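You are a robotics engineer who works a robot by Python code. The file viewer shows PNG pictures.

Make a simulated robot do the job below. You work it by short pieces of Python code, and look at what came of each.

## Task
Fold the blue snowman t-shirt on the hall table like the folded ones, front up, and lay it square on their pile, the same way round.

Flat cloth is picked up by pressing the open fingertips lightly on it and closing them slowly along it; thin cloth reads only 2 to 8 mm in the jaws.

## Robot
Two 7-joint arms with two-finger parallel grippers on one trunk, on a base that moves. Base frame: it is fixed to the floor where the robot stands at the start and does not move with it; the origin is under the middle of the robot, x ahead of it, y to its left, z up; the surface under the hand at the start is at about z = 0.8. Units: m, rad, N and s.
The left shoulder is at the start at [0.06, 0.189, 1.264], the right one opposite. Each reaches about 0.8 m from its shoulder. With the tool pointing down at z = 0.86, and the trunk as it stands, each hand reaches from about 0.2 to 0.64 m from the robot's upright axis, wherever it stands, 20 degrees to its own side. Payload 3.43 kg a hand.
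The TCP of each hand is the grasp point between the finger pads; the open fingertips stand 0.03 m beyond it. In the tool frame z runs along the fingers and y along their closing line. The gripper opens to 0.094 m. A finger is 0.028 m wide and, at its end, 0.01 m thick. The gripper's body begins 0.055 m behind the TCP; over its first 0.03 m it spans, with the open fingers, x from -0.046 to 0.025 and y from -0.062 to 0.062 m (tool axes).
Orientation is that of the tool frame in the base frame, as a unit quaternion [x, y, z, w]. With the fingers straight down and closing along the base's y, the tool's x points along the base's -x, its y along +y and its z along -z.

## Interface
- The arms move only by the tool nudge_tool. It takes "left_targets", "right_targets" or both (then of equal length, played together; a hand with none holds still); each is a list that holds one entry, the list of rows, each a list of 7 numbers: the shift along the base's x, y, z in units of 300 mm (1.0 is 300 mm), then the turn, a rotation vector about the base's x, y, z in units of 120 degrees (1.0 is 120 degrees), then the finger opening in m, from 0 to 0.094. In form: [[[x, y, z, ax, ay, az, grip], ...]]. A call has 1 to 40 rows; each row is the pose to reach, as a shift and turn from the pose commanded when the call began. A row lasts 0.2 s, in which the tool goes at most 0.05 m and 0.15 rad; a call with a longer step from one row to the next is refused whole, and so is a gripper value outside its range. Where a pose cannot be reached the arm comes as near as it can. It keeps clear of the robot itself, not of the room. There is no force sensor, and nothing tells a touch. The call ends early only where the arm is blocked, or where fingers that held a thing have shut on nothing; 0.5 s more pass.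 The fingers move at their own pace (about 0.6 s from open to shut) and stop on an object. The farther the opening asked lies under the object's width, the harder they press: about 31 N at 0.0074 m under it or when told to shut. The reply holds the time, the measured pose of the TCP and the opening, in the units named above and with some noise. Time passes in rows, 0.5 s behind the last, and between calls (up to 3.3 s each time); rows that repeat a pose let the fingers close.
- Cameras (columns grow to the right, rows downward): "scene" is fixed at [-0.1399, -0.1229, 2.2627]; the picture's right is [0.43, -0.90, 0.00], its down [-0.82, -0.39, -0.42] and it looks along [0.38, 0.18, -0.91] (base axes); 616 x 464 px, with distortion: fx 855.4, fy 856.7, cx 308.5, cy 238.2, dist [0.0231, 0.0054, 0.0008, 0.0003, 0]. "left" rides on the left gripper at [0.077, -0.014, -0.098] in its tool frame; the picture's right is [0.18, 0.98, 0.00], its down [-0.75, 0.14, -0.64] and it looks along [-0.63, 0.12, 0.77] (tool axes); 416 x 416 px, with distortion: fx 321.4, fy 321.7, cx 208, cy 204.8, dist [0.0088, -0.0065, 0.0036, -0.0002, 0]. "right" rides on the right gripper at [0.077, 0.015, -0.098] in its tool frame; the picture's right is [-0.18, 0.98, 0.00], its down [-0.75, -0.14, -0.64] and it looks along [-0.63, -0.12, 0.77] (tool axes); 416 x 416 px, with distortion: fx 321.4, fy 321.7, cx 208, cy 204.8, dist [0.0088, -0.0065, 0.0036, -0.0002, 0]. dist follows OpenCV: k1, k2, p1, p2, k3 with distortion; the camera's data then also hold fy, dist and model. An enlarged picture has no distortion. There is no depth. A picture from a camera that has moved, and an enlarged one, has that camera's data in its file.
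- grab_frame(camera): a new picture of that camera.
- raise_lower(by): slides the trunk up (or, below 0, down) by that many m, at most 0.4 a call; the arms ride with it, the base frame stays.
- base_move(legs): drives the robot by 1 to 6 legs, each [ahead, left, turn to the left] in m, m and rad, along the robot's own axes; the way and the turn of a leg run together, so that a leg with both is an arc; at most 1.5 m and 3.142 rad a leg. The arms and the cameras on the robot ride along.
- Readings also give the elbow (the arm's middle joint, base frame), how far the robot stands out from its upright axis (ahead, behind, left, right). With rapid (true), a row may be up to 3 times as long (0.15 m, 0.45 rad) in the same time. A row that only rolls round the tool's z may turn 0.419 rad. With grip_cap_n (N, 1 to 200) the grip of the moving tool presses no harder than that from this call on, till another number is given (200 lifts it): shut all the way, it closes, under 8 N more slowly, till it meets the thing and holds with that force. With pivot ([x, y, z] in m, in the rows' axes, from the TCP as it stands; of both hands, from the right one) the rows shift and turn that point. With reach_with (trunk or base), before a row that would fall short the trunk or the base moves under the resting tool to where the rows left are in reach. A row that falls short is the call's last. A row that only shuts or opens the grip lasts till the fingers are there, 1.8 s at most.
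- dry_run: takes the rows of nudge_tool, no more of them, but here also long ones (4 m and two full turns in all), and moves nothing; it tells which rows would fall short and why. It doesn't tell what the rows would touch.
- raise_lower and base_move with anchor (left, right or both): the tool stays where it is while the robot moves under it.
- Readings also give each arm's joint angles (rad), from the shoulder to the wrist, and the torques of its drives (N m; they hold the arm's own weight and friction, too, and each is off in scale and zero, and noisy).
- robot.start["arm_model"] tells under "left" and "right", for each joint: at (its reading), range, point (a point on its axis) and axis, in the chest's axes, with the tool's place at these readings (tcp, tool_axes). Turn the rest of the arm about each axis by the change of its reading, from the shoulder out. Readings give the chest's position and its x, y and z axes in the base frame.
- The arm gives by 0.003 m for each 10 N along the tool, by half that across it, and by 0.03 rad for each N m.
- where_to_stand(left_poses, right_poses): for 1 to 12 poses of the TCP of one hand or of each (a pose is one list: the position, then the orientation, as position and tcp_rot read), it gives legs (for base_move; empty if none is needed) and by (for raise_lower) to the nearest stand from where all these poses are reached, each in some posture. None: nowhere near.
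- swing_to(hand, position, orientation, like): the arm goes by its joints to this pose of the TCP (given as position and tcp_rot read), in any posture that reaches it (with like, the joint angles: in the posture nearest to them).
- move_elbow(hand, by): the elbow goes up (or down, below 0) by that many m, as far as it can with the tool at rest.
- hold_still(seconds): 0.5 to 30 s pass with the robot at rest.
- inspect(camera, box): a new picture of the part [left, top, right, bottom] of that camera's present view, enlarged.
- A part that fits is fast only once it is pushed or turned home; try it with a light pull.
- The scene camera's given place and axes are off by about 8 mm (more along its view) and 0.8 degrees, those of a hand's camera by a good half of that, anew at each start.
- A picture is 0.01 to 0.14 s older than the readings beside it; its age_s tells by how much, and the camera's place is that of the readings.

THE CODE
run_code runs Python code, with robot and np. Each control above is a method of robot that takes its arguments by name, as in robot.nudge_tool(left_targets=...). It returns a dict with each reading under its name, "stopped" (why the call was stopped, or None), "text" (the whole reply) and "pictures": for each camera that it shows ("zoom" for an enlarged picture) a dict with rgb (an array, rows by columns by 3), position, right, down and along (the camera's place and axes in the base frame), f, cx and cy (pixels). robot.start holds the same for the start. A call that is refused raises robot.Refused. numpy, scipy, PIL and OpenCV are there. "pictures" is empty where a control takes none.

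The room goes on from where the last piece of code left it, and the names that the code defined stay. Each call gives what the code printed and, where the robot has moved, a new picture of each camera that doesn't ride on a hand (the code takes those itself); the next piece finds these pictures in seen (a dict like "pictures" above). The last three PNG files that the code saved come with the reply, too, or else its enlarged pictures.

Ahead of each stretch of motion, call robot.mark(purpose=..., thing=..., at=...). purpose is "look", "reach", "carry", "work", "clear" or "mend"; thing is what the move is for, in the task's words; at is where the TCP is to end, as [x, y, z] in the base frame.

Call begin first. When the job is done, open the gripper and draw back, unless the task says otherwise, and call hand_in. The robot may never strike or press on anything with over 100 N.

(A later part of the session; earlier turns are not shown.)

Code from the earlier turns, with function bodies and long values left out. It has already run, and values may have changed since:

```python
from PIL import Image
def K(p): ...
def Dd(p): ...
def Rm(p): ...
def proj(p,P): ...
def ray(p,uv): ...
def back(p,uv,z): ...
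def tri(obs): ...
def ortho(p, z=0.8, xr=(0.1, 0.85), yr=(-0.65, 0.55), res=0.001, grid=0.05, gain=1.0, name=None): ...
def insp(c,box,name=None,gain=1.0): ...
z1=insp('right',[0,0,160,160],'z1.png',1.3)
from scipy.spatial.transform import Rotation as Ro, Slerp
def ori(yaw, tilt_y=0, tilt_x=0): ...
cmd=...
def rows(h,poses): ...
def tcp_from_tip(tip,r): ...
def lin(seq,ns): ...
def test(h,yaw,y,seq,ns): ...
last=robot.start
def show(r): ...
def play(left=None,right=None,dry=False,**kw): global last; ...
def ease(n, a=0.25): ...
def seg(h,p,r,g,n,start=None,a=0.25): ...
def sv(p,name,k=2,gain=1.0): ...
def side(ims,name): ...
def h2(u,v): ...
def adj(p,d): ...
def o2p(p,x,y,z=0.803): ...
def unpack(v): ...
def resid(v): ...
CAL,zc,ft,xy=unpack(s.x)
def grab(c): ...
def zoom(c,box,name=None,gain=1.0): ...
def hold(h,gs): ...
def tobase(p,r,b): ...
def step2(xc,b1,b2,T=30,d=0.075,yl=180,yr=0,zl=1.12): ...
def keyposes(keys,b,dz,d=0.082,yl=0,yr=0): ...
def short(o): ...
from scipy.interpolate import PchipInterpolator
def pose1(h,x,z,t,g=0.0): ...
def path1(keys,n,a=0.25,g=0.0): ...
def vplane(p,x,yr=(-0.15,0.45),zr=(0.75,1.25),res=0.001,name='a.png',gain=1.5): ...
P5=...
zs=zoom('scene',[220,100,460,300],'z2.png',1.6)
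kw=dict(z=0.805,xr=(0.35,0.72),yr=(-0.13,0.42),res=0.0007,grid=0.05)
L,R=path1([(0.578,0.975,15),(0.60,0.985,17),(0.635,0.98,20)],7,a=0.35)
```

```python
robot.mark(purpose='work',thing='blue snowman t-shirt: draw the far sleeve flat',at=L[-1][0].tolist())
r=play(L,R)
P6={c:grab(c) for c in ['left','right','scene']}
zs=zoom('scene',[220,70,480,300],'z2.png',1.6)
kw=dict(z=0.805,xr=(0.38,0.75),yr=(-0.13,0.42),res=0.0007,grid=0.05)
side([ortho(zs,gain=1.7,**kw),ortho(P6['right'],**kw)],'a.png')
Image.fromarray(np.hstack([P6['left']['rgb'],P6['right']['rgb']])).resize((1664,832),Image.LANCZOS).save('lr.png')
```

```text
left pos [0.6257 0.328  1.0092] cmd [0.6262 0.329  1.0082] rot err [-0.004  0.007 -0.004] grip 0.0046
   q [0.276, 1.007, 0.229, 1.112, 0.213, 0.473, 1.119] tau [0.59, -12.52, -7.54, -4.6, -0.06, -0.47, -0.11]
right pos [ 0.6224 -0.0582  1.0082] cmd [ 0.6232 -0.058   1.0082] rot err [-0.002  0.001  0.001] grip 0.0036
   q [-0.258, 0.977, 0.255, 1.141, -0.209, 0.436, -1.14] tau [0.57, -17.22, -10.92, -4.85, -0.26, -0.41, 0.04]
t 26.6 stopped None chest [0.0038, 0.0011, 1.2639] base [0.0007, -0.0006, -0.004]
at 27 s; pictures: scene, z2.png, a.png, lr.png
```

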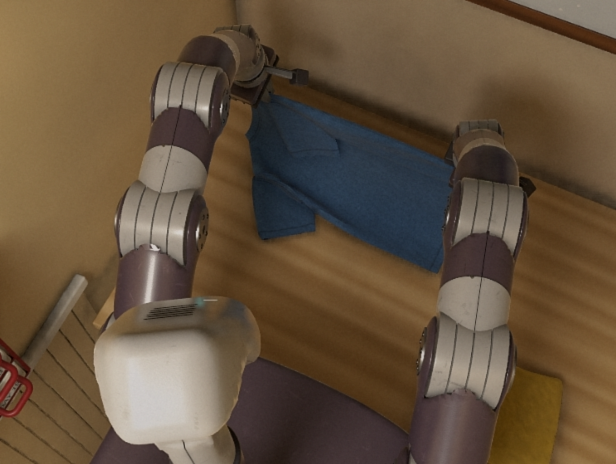

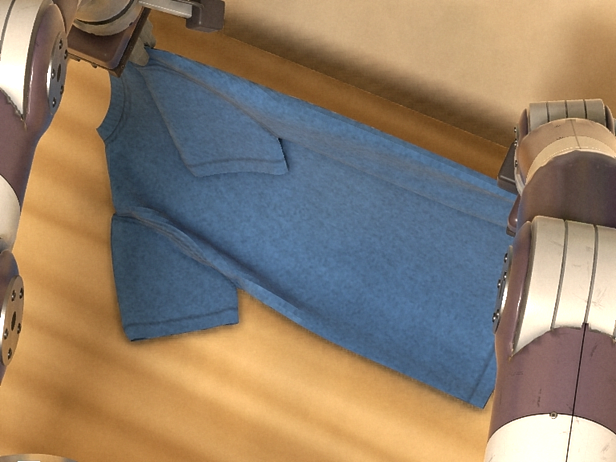

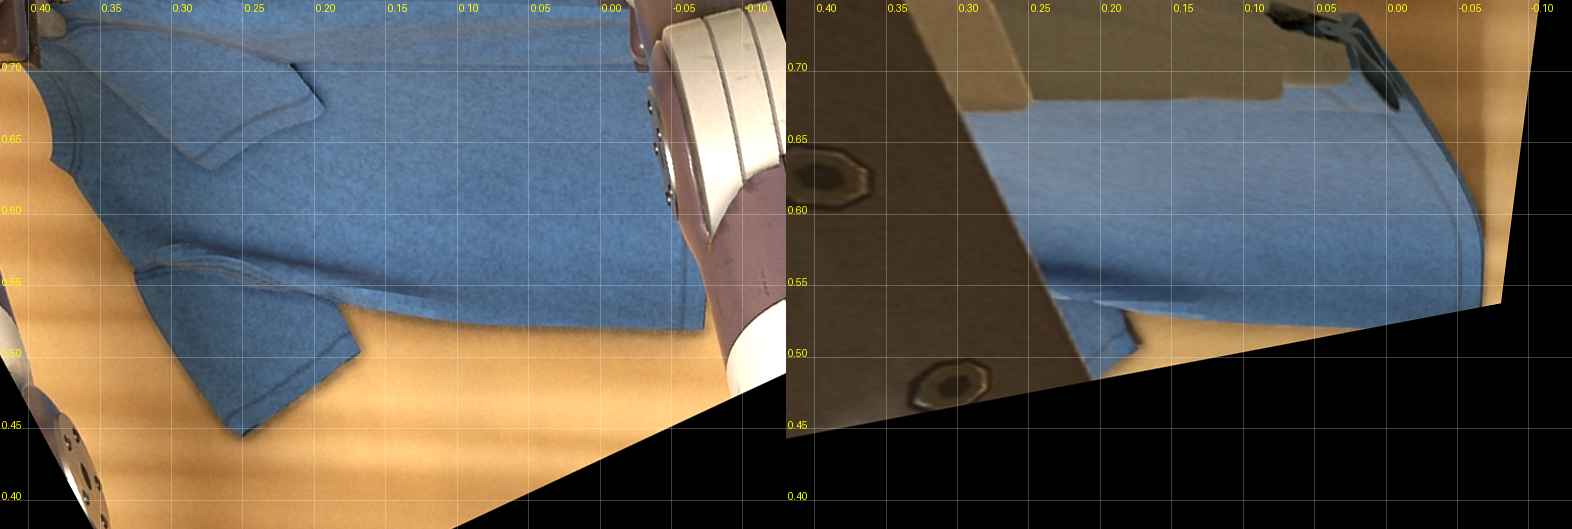

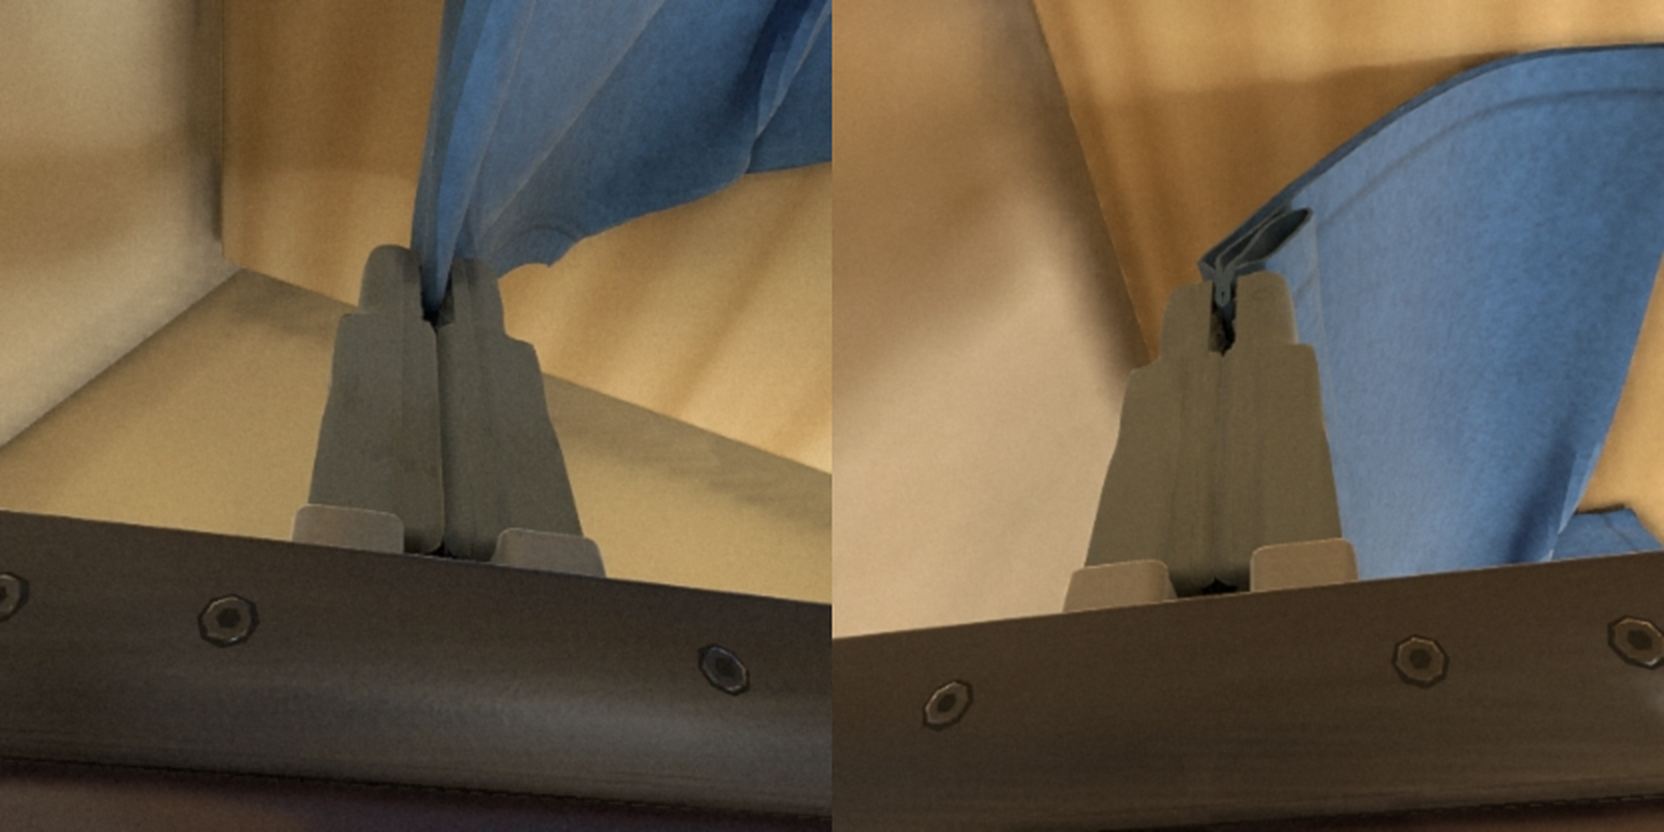

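```python
def path1b(keys,n,a=0.25,g=0.0):
    # keys: x, z, tilt, half difference in x between left and right
    keys=np.array(keys,float)
    s=np.r_[0,np.cumsum(np.linalg.norm(np.diff(keys[:,:2],axis=0),axis=1))];s/=s[-1]
    v=PchipInterpolator(s,keys)(ease(n,a))
    return [pose1('left',x+d-0.0015,z,t,g) for x,z,t,d in v],[pose1('right',x-d+0.0015,z,t,g) for x,z,t,d in v]
L,R=path1b([(0.635,0.98,20,0.0015),(0.595,0.957,22,0.004),(0.53,0.917,28,0.007),(0.465,0.862,35,0.008),(0.426,0.823,40,0.008)],20,a=0.25)
t=play(L,R,dry=True)
if 'every row' in t:
    robot.mark(purpose='work',thing='blue snowman t-shirt: lay the front over both folded sides',at=L[-1][0].tolist())
    r=play(L,R)
    P7={c:grab(c) for c in ['left','right','scene']}
    zs=zoom('scene',[190,110,470,350],'z2.png',1.6)
    kw=dict(z=0.81,xr=(0.33,0.70),yr=(-0.13,0.42),res=0.0007,grid=0.05)
    side([ortho(zs,gain=1.7,**kw),ortho(P7['right'],**kw)],'a.png')
    Image.fromarray(np.hstack([P7['left']['rgb'],P7['right']['rgb']])).resize((1664,832),Image.LANCZOS).save('lr.png')
```

```text
every row is in reach
left pos [0.4133 0.3284 0.8464] cmd [0.4147 0.329  0.846 ] rot err [-0.     0.003  0.   ] grip 0.0046
   q [0.56, 0.613, 1.595, 0.831, 2.51, 0.614, -1.48] tau [0.09, -7.28, -4.45, -2.29, 0.02, 0.6, -0.05]
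right pos [ 0.3975 -0.059   0.8468] cmd [ 0.3987 -0.058   0.846 ] rot err [0.001 0.004 0.   ] grip 0.0035
   q [-0.56, 0.618, 1.545, 0.969, -2.578, 0.688, 1.566] tau [0.12, -10.2, -5.26, -2.18, 0.02, 0.99, 0.02]
t 31.4 stopped None chest [0.0016, 0.0014, 1.2627] base [0.0007, -0.0006, -0.004]
at 32 s; pictures: scene, z2.png, a.png, lr.png
```

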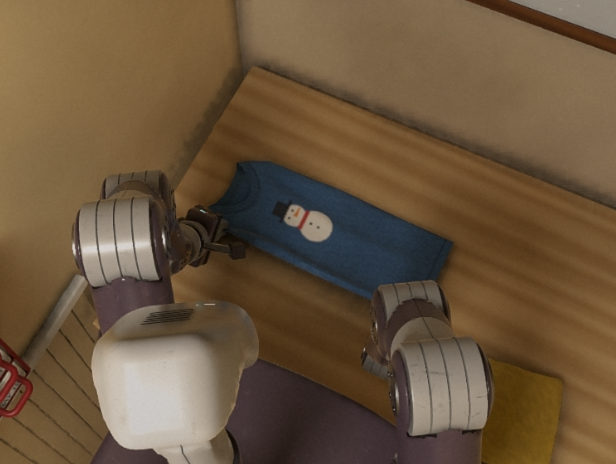

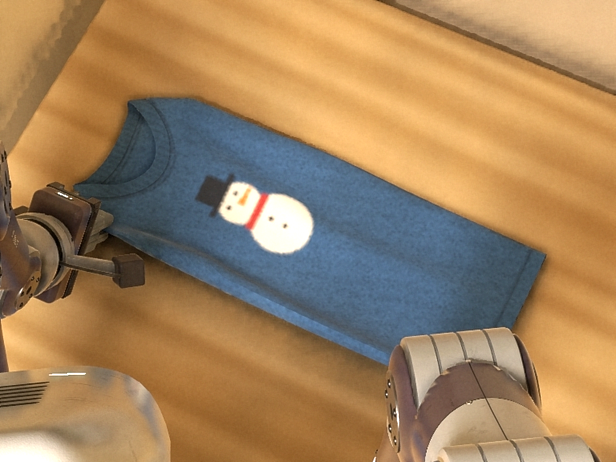

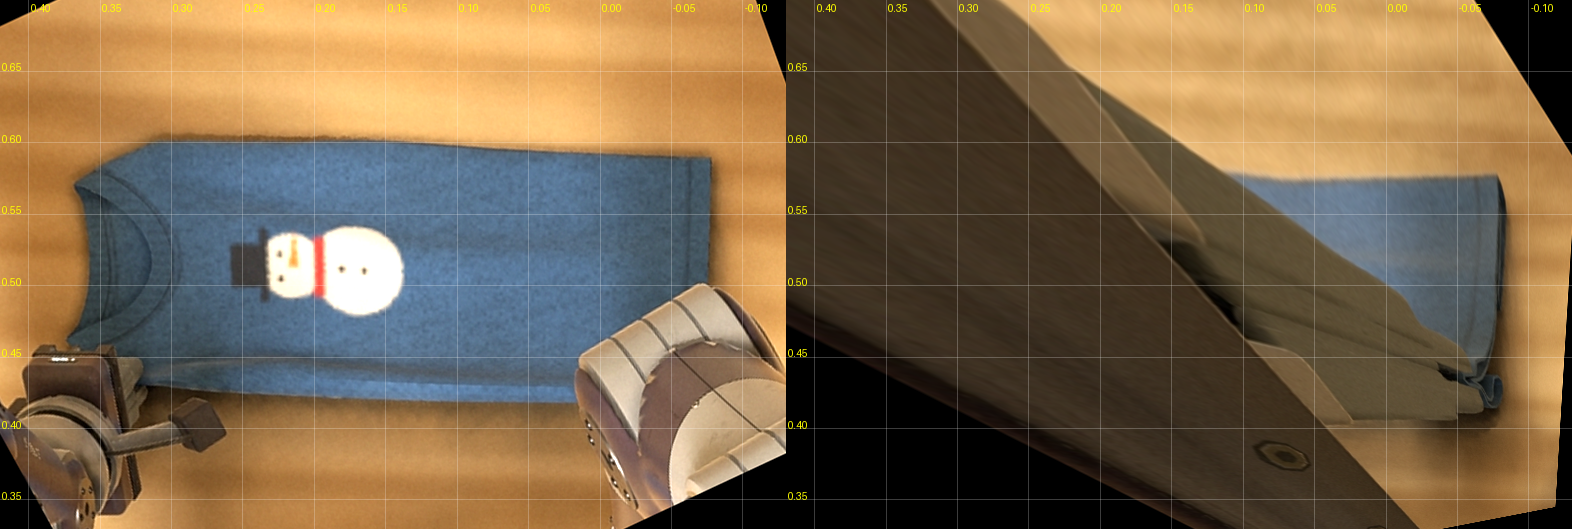

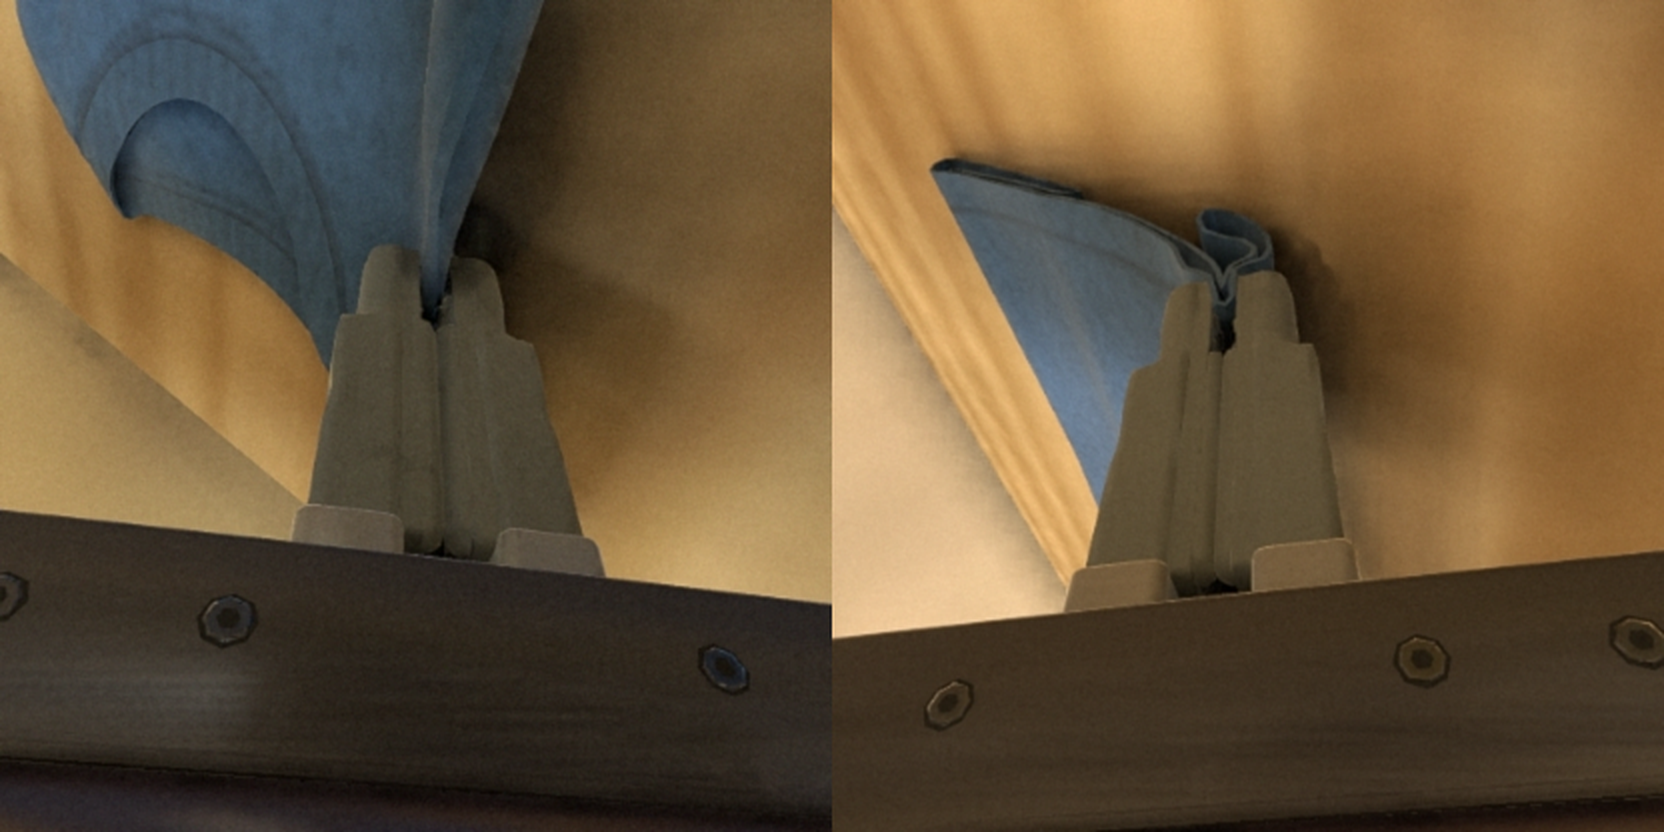

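```python
L,R=path1b([(0.426,0.823,40,0.008),(0.414,0.822,41,0.0075),(0.402,0.819,42,0.007)],6,a=0.35)
t=play(L,R,dry=True)
def look1(box=[190,120,470,360]):
    P={c:grab(c) for c in ['left','right','scene']}
    P['zs']=zoom('scene',box)
    ortho(P['zs'],gain=1.7,z=0.81,xr=(0.33,0.66),yr=(-0.13,0.42),res=0.0005,grid=0.05,name='a.png')
    Image.fromarray(np.clip(np.hstack([P['left']['rgb'],P['right']['rgb']])*1.3,0,255).astype(np.uint8)).resize((1664,832),Image.LANCZOS).save('lr.png')
    return P
if 'every row' in t:
    r=play(L,R)
    P8=look1()
    zr=zoom('right',[30,50,250,190],'z1.png',1.8)
```

```text
every row is in reach
left pos [0.3877 0.3286 0.8423] cmd [0.3889 0.329  0.8413] rot err [-0.003  0.007 -0.001] grip 0.0046
   q [0.63, 0.665, 1.583, 0.888, 2.505, 0.724, -1.564] tau [-0.01, -6.96, -3.54, -1.49, -0.15, 0.68, -0.01]
right pos [ 0.3735 -0.0587  0.8418] cmd [ 0.3749 -0.058   0.8413] rot err [-0.    -0.    -0.003] grip 0.0035
   q [-0.635, 0.686, 1.539, 0.998, -2.553, 0.801, 1.641] tau [0.21, -10.25, -4.85, -1.41, 0.0, 0.9, -0.02]
t 33.2 stopped None chest [0.0012, 0.0014, 1.2681] base [0.0007, -0.0006, -0.004]
at 34 s; pictures: scene, a.png, lr.png, z1.png
```

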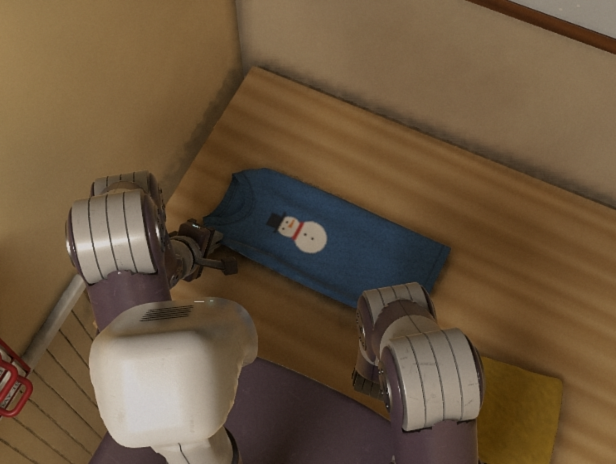

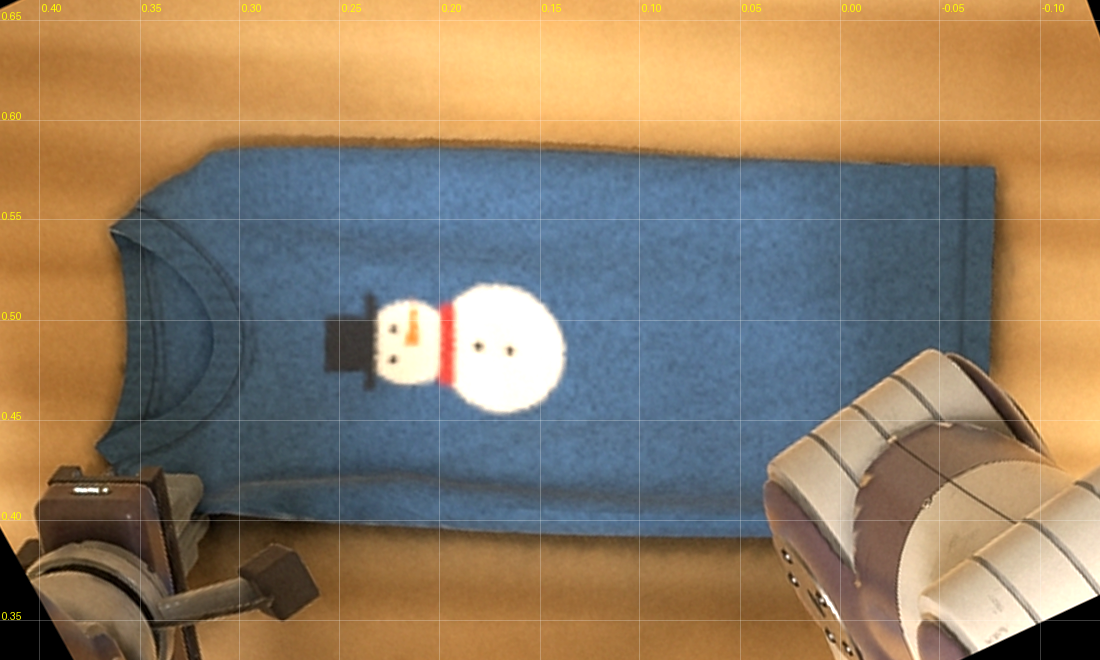

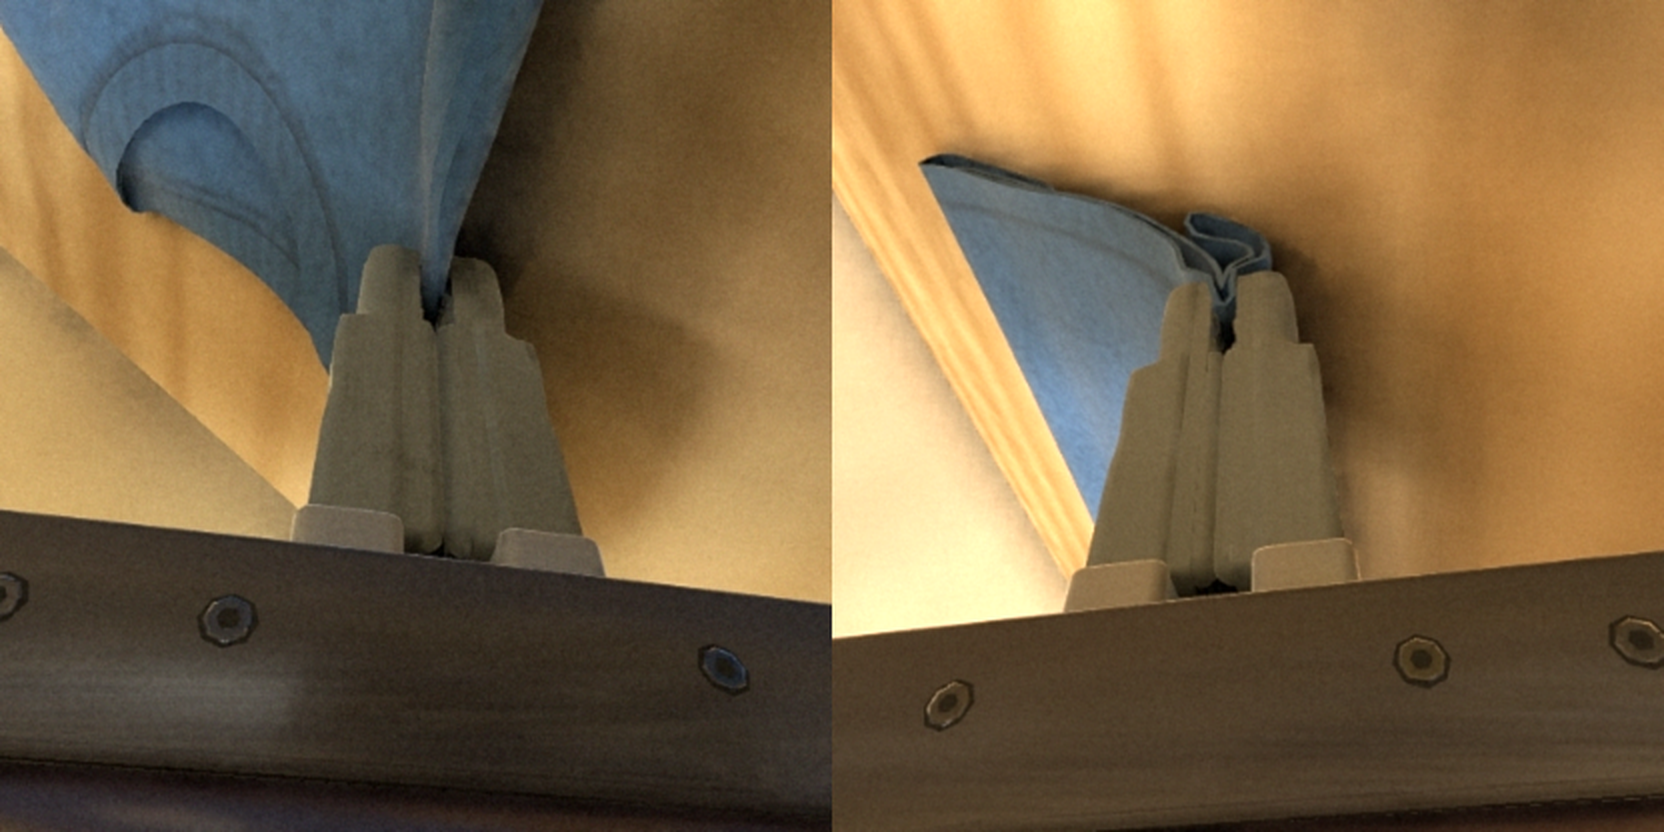

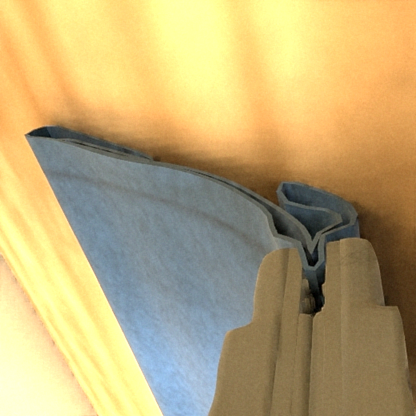

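```python
keys=[(0.402,0.821,42,0.011),(0.401,0.823,42,0.017),(0.400,0.823,42,0.017),(0.394,0.825,42,0.017),(0.384,0.829,42,0.018),(0.372,0.837,41,0.02),(0.361,0.85,38,0.025),(0.355,0.867,34,0.032),(0.353,0.884,30,0.04),(0.353,0.895,27,0.045)]
L=[pose1('left',x+0.0055,z,t,g) for x,z,t,g in keys];R=[pose1('right',x-0.0055,z,t,g) for x,z,t,g in keys]
t=play(L,R,dry=True)
if 'every row' in t:
    robot.mark(purpose='clear',thing='blue snowman t-shirt: let go of the folded side',at=L[-1][0].tolist())
    r=play(L,R)
    P9=look1()
    zr=zoom('right',[30,0,250,190],'z1.png',1.6)
```

```text
every row is in reach
left pos [0.3445 0.3282 0.9228] cmd [0.3464 0.329  0.9217] rot err [-0.002 -0.001  0.004] grip 0.0446
   q [0.63, 0.161, 1.52, 1.382, 2.409, 0.414, -1.452] tau [0.19, -5.7, -5.32, -1.35, -0.1, 0.42, 0.0]
right pos [ 0.3318 -0.0592  0.9222] cmd [ 0.3324 -0.058   0.9217] rot err [ 0.003  0.    -0.001] grip 0.045
   q [-0.627, 0.183, 1.475, 1.48, -2.517, 0.471, 1.573] tau [-0.07, -8.09, -7.55, -1.71, 0.09, 0.6, -0.01]
t 36.7 stopped None chest [0.001, 0.0012, 1.2681] base [0.0007, -0.0006, -0.004]
at 37 s; pictures: scene, a.png, lr.png, z1.png
```

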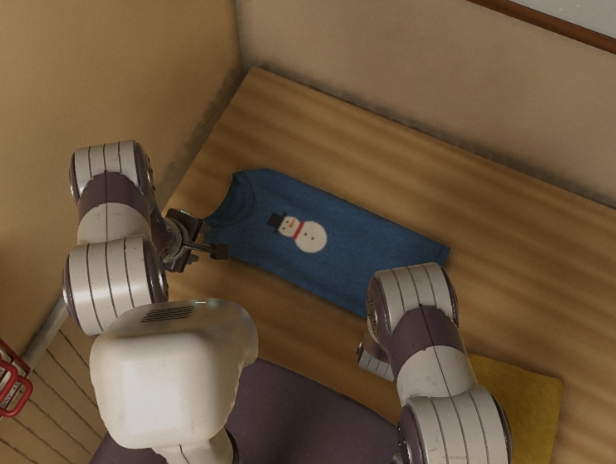

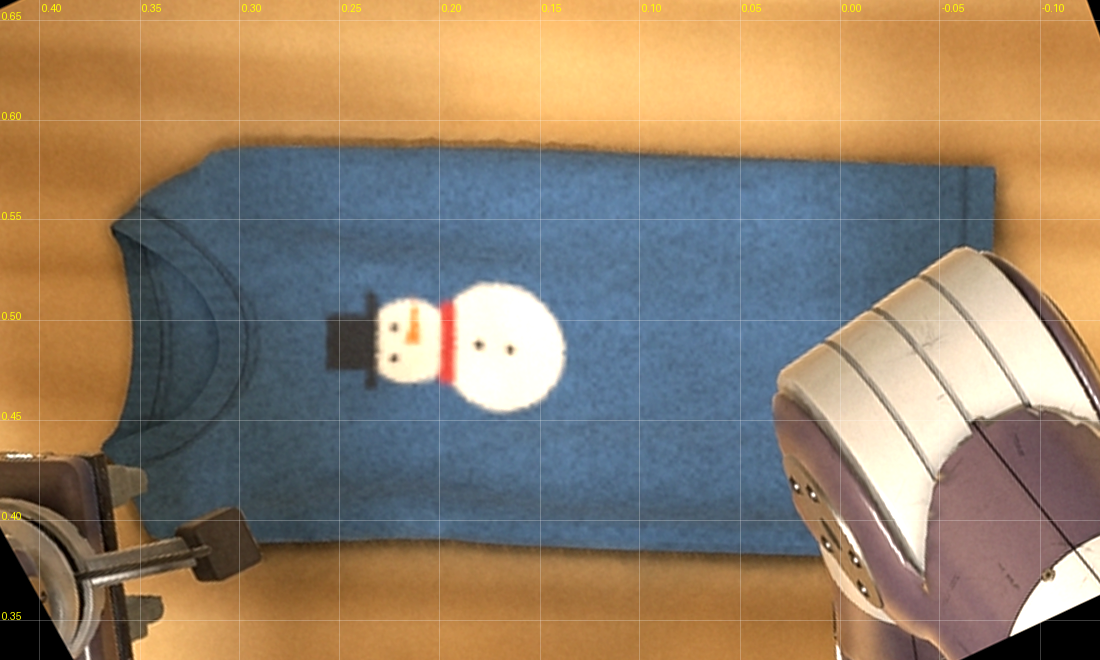

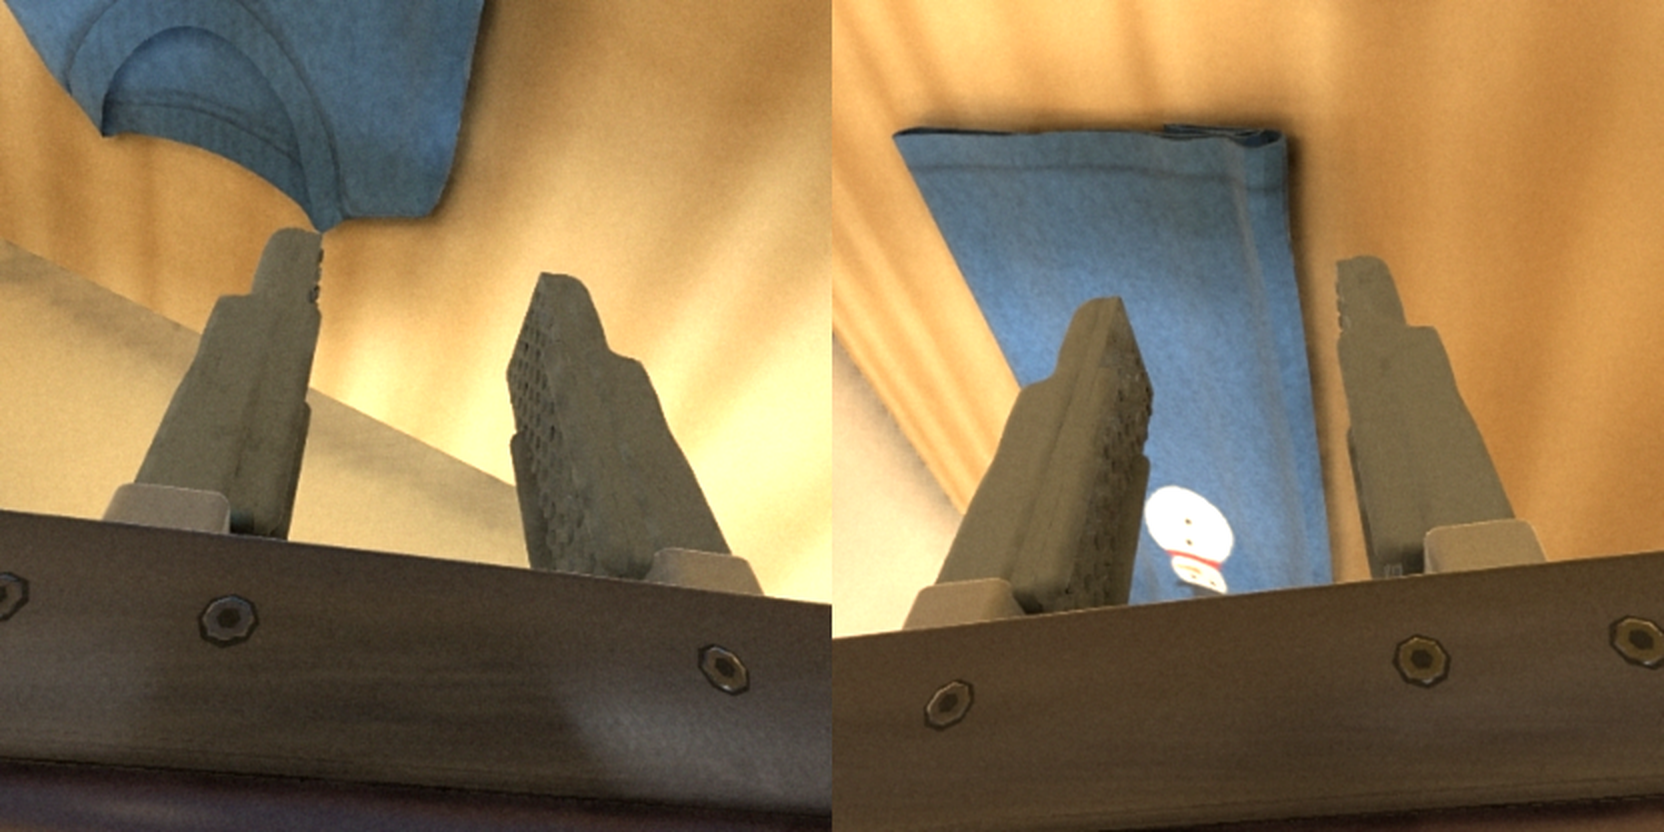

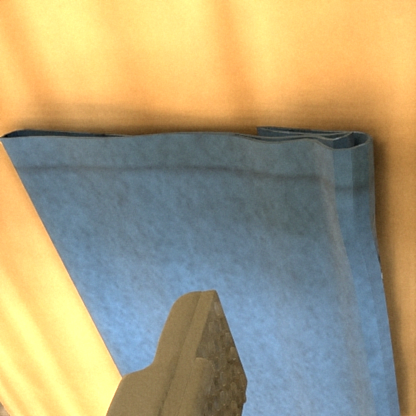

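```python
zp=zoom('scene',[450,335,600,464],'z1.png',1.8)
kw=dict(z=0.825,xr=(0.17,0.46),yr=(-0.42,-0.09),res=0.0005,grid=0.02)
side([ortho(zp,gain=1.8,**kw),ortho(adj(z1,CAL['right']),gain=1.2,**kw)],'a.png')
kw=dict(z=0.81,xr=(0.35,0.62),yr=(-0.11,0.2),res=0.0005,grid=0.02)
kw2=dict(z=0.81,xr=(0.35,0.62),yr=(0.25,0.41),res=0.0005,grid=0.02)
side([ortho(P9['left'],gain=1.3,**kw2),ortho(P9['right'],gain=1.2,**kw)],'b.png')
ANG=-1.5
def pose2(h,c,ang,z,t,g,d=0.08):
    Ra=Ro.from_euler('z',ang,degrees=True); sg=1 if h=='left' else -1
    r=Ra*ori(0,0,t); tip=np.array([c[0],c[1],z])+Ra.apply([sg*d,0,0])
    return (tcp_from_tip(tip,r),r,g)
o={}
for h in ['left','right']:
    p=pose2(h,(0.485,0.141),ANG,0.87,0,0.05)
    o[h]=seg(h,p[0],p[1],0.05,18)+[pose2(h,(0.485,0.141),ANG,z,0,0.05) for z in [0.85,0.83,0.81,0.803,0.83,0.87,0.91,0.95,0.99]]+[pose2(h,(0.46,0.12),0,1.03,0,0),pose2(h,(0.43,0.08),0,1.06,0,0)]
print(short(o))
```

```text
left: row 17, 18, 19, 20, 21, 22 (row 17: the arm would meet the other arm; short by 0.004 m and 0.017
at 37 s; pictures: scene, z1.png, a.png, b.png
```

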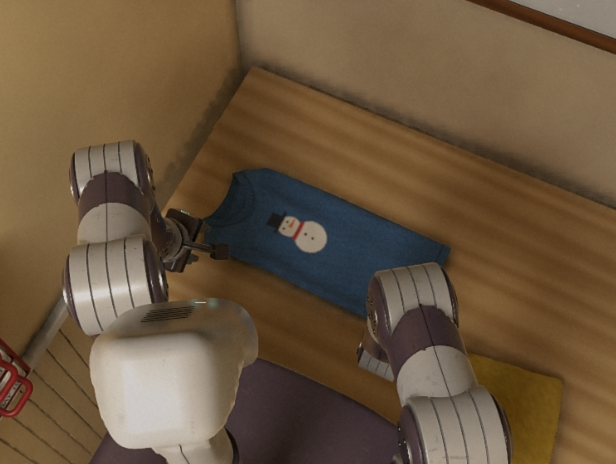

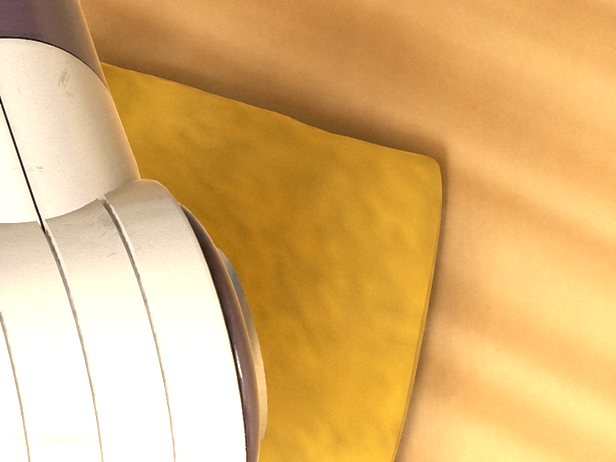

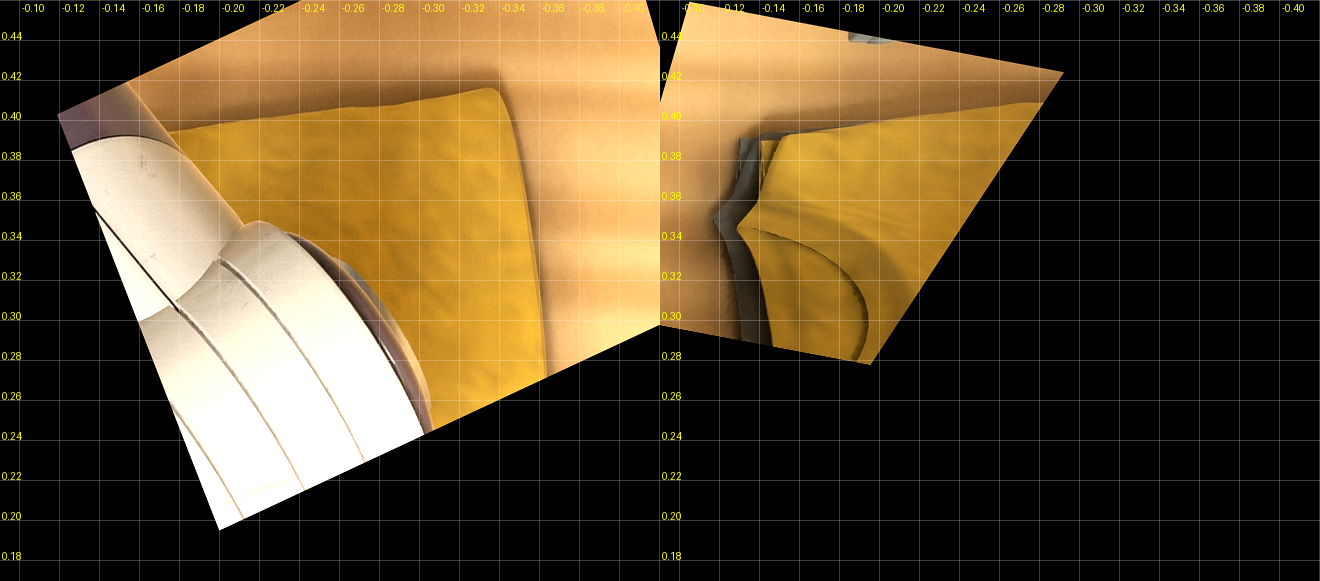

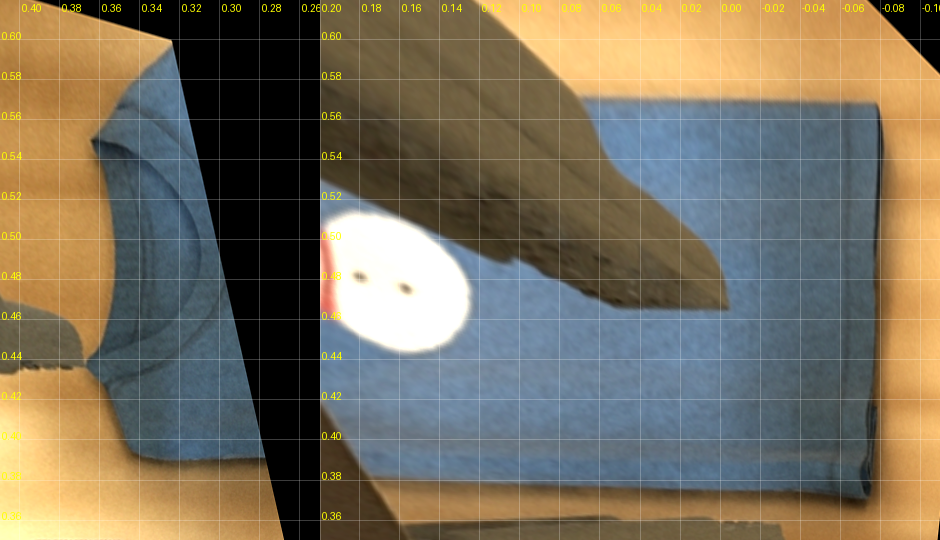

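```python
def pose2(h,c,ang,z,t,g,d=0.082,lean=0,yaw=0):
    # lean: hands lean apart (wrists outward), degrees
    Ra=Ro.from_euler('z',ang,degrees=True); sg=1 if h=='left' else -1
    r=Ra*Ro.from_euler('x',t,degrees=True)*ori(yaw,-sg*lean,0); tip=np.array([c[0],c[1],z])+Ra.apply([sg*d,0,0])
    return (tcp_from_tip(tip,r),r,g)
C2=(0.484,0.142)
def try2(d=0.082,lean=(0,0),b=(0,0,0),dz=0,yaw=(0,0)):
    o={}
    for i,h in enumerate(['left','right']):
        def f(c,ang,z,g):
            p,r,g=pose2(h,c,ang,z-dz,0,g,d,lean[i],yaw[i]); p,r=tobase(p,r,b); return p,r,g
        p=f(C2,ANG,0.87,0.06)
        o[h]=seg(h,p[0],p[1],0.06,18)+[f(C2,ANG,z,0.06) for z in [0.85,0.83,0.81,0.803]]+[f(C2,ANG,z,0.0) for z in [0.803,0.83,0.87,0.91,0.95,0.99]]+[f((0.46,0.14),5,1.03,0),f((0.43,0.14),15,1.06,0)]
    return short(o)
for kw in [dict(),dict(d=0.085),dict(d=0.09),dict(lean=(0,3)),dict(lean=(0,6)),dict(lean=(3,3)),dict(dz=-0.05),dict(dz=0.05),dict(b=(0,0,-10)),dict(b=(0,0,-15))]:
    print(kw,try2(**kw))
```

```text
{} left: row 17 (row 17: the arm would meet the other arm; short by 0.004 m and 0.017
{'d': 0.085} left: row 17, 18, 19, 20, 21, 22, 23 (row 17: the arm would meet the other arm; short by 0.005 m and 0.035
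{'d': 0.09} left: row 17 (row 17: the arm would meet the other arm; short by 0.007 m and 0.035
{'lean': (0, 3)} left: row 17 (row 17: the arm would meet the other arm; short by 0.006 m and 0.035
{'lean': (0, 6)} left: row 17 (row 17: the arm would meet the other arm; short by 0.007 m and 0.035
{'lean': (3, 3)} left: row 18, 19, 20, 21, 22, 23 (row 18: the arm would meet the other arm; short by 0.003 m and 0.017
{'dz': -0.05} every row is in reach
{'dz': 0.05} left: row 19, 20, 21, 22, 23, 24 (row 19: the arm would meet the other arm; short by 0.011 m and 0.0
{'b': (0, 0, -10)} every row is in reach
{'b': (0, 0, -15)} every row is in reach
at 37 s; pictures: scene
```

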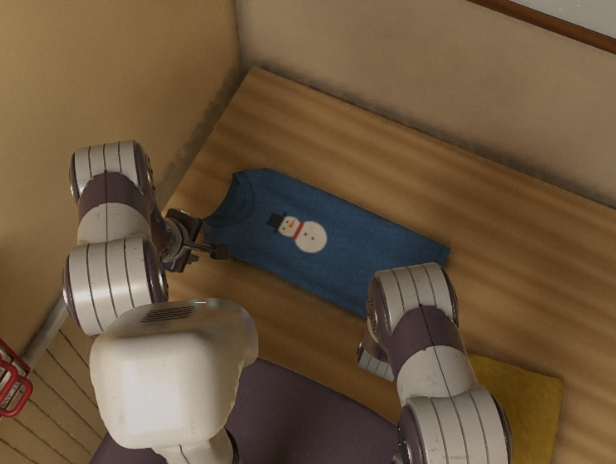

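```python
PA=7.5
ax=np.array([-np.sin(np.radians(PA)),np.cos(np.radians(PA))]); lat=np.array([ax[1],-ax[0]])
FOLD=np.array([0.4165,-0.3445])-0.099*lat   # middle of the pile's fold edge
print('fold mid',FOLD,'collar mid',FOLD+0.224*ax)
def chain(hd,dz2,T,b1=(0,0,-12),d=0.082):
    o={}
    b2=(0,0,hd)
    st=FOLD+0.225*ax
    rel=Ro.from_euler('z',b1[2]-hd,degrees=True).apply([*st,0])[:2]; ang=PA+b1[2]-hd
    for h in ['left','right']:
        def f(c,ang,z,t,g,b):
            p,r,g=pose2(h,c,ang,z,t,g,d); p,r=tobase(p,r,b); return p,r,g
        p=f(C2,ANG,0.87,0,0.06,b1)
        ps=seg(h,p[0],p[1],0.06,10)+[f(C2,ANG,z,0,0.0,b1) for z in [0.83,0.803,0.85,0.9,0.95,1.0]]
        for s in np.linspace(1/8,1,8): ps.append(f(np.array(C2)+(rel-C2)*s,ANG+(ang-ANG)*s,1.0+0.06*min(1,2*s),0,0,b1))
        for s in np.linspace(0,1,12): ps.append(f(st-0.2*ax*s,PA,1.04-0.2*s-dz2,T*s,0,b2))
        ps.append(f(st-0.235*ax,PA,0.85-dz2,T,0.02,b2));ps.append(f(st-0.25*ax,PA,0.90-dz2,T/2,0.02,b2))
        o[h]=ps
    return short(o)
for hd in [-50,-58,-66]:
    for dz2 in [0,0.08]:
        for T in [10,20]:
            print(hd,dz2,T,chain(hd,dz2,T))
```

```text
fold mid [ 0.31834696 -0.35742209] collar mid [ 0.28910909 -0.13533844]
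-50 0 10 every row is in reach
-50 0 20 left: row 36, 37, 38 (row 36: joint 6 at its end; short by 0.016 m and 0.017
-50 0.08 10 every row is in reach
-50 0.08 20 left: row 36, 37, 38 (row 36: joint 6 at its end; short by 0.024 m and 0.035
-58 0 10 every row is in reach
-58 0 20 left: row 37 (row 37: joint 6 at its end; short by 0.026 m and 0.0
-58 0.08 10 every row is in reach
-58 0.08 20 left: row 36, 37, 38 (row 36: joint 6 at its end; short by 0.004 m and 0.0
-66 0 10 every row is in reach
-66 0 20 every row is in reach
-66 0.08 10 right: row 25 (row 25: the arm would meet the robot's body; short by 0.061 m and 0.0
-66 0.08 20 left: row 37 (row 37: joint 6 at its end; short by 0.008 m and 0.0 | right: row 25, 37 (row 25: the arm would meet the robot's body; short by 0.061 m and 0.0
at 37 s; pictures: scene
```

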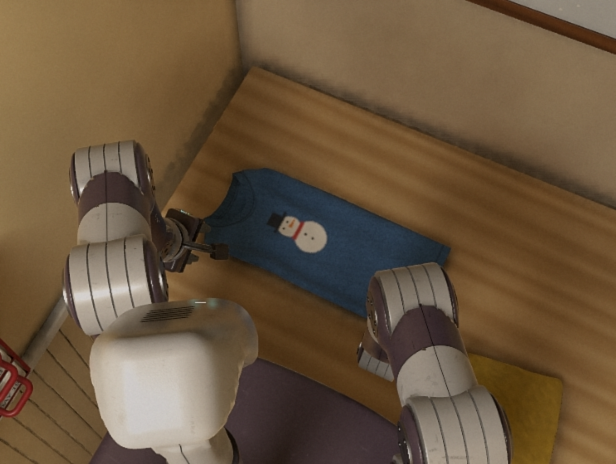

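```python
def resync(r):
    for h in ['left','right']:
        cmd[h][0]=np.array(r[h+'_position'],float); cmd[h][1]=Ro.from_quat(r[h+'_tcp_rot'])
def base_turn(deg):
    global last
    b0=np.array(last['robot x, y, heading'])
    r=robot.base_move(legs=[[0,0,float(np.radians(deg))]]); last=r
    b1=np.array(r['robot x, y, heading']); Rb=Ro.from_euler('z',b1[2]-b0[2])
    for h in ['left','right']:
        cmd[h][0]=Rb.apply(cmd[h][0]-[b0[0],b0[1],0])+[b1[0],b1[1],0]; cmd[h][1]=Rb*cmd[h][1]
    show(r); return r
robot.mark(purpose='reach',thing='blue snowman t-shirt, middle line for the half fold',at=[0.566,0.14,0.83])
r=base_turn(-12)
print(r['text'])
o={}
for h in ['left','right']:
    p=pose2(h,C2,ANG,0.86,0,0.06)
    o[h]=seg(h,p[0],p[1],0.06,16)
t=short({h:o[h]+[pose2(h,C2,ANG,z,0,0.06) for z in [0.84,0.82,0.80,0.85,0.9,0.95,1.0]] for h in o});print(t)
if 'every row' in t and not r['stopped']:
    r=play(o['left'],o['right'])
    P10={c:grab(c) for c in ['left','right','scene']}
    Image.fromarray(np.clip(np.hstack([P10['left']['rgb'],P10['right']['rgb']])*1.2,0,255).astype(np.uint8)).resize((1664,832),Image.LANCZOS).save('lr.png')
    kw=dict(z=0.81,xr=(0.33,0.66),yr=(-0.02,0.30),res=0.0006,grid=0.02)
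    side([ortho(P10['left'],gain=1.2,**kw),ortho(P10['right'],gain=1.2,**kw),ortho(P9['zs'],gain=1.5,**kw)],'a.png')
```

```text
left pos [0.4056 0.2489 0.9228] cmd [0.4123 0.2534 0.9217] rot err [-0.004 -0.     0.   ] grip 0.0446
   q [0.628, 0.162, 1.52, 1.382, 2.409, 0.414, -1.452] tau [0.34, -5.82, -5.41, -1.5, -0.11, 0.57, 0.06]
right pos [ 0.3117 -0.126   0.9226] cmd [ 0.3187 -0.1224  0.9217] rot err [-0.    -0.001 -0.003] grip 0.045
   q [-0.63, 0.185, 1.475, 1.482, -2.513, 0.471, 1.573] tau [0.1, -7.84, -7.27, -1.46, 0.09, 0.58, -0.04]
t 38.0 stopped None chest [0.0009, 0.0015, 1.2681] base [0.006, 0.0023, -0.212]
time: 38.0
left_position: [0.4056, 0.2489, 0.9228]
left_tcp_rot: [-0.613, 0.755, -0.183, 0.146]
left_grip_width: 0.0446
left_joint angles: [0.628, 0.162, 1.52, 1.382, 2.409, 0.414, -1.452]
left_joint torques: [0.34, -5.82, -5.41, -1.5, -0.11, 0.57, 0.06]
left_elbow: [0.262, 0.245, 1.373]
right_position: [0.3117, -0.126, 0.9226]
right_tcp_rot: [-0.611, 0.756, -0.182, 0.147]
right_grip_width: 0.045
right_joint angles: [-0.63, 0.185, 1.475, 1.482, -2.513, 0.471, 1.573]
right_joint torques: [0.1, -7.84, -7.27, -1.46, 0.09, 0.58, -0.04]
right_elbow: [0.1871, -0.1219, 1.3761]
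trunk travel left (down, up): [-0.84, 0.15]
robot x, y, heading: [0.006, 0.0023, -0.212]
stands out: [0.38, 0.26, 0.38, 0.28]
chest position: [0.0009, 0.0015, 1.2681]
chest axes: [[0.9779, -0.209, -0.0007], [0.209, 0.9779, -0.0012], [0.0009, 0.0011, 1.0]]
every row is in reach
left pos [0.5597 0.135  0.8912] cmd [0.566  0.1399 0.89  ] rot err [-0.002  0.006  0.004] grip 0.0606
   q [0.127, 1.389, -0.227, 1.543, 0.002, 0.44, 0.059] tau [-0.26, -11.88, -6.29, -2.8, -0.05, 0.02, -0.07]
right pos [0.3955 0.1405 0.8904] cmd [0.402  0.1441 0.89  ] rot err [-0.006  0.    -0.004] grip 0.061
   q [-0.944, 1.382, -0.019, 1.159, -0.009, 0.621, 0.771] tau [0.18, -17.65, -9.5, -3.68, 0.01, -0.08, -0.03]
t 41.5 stopped None chest [0.0029, 0.0015, 1.2681] base [0.006, 0.0022, -0.21]
at 42 s; pictures: scene, lr.png, a.png
```

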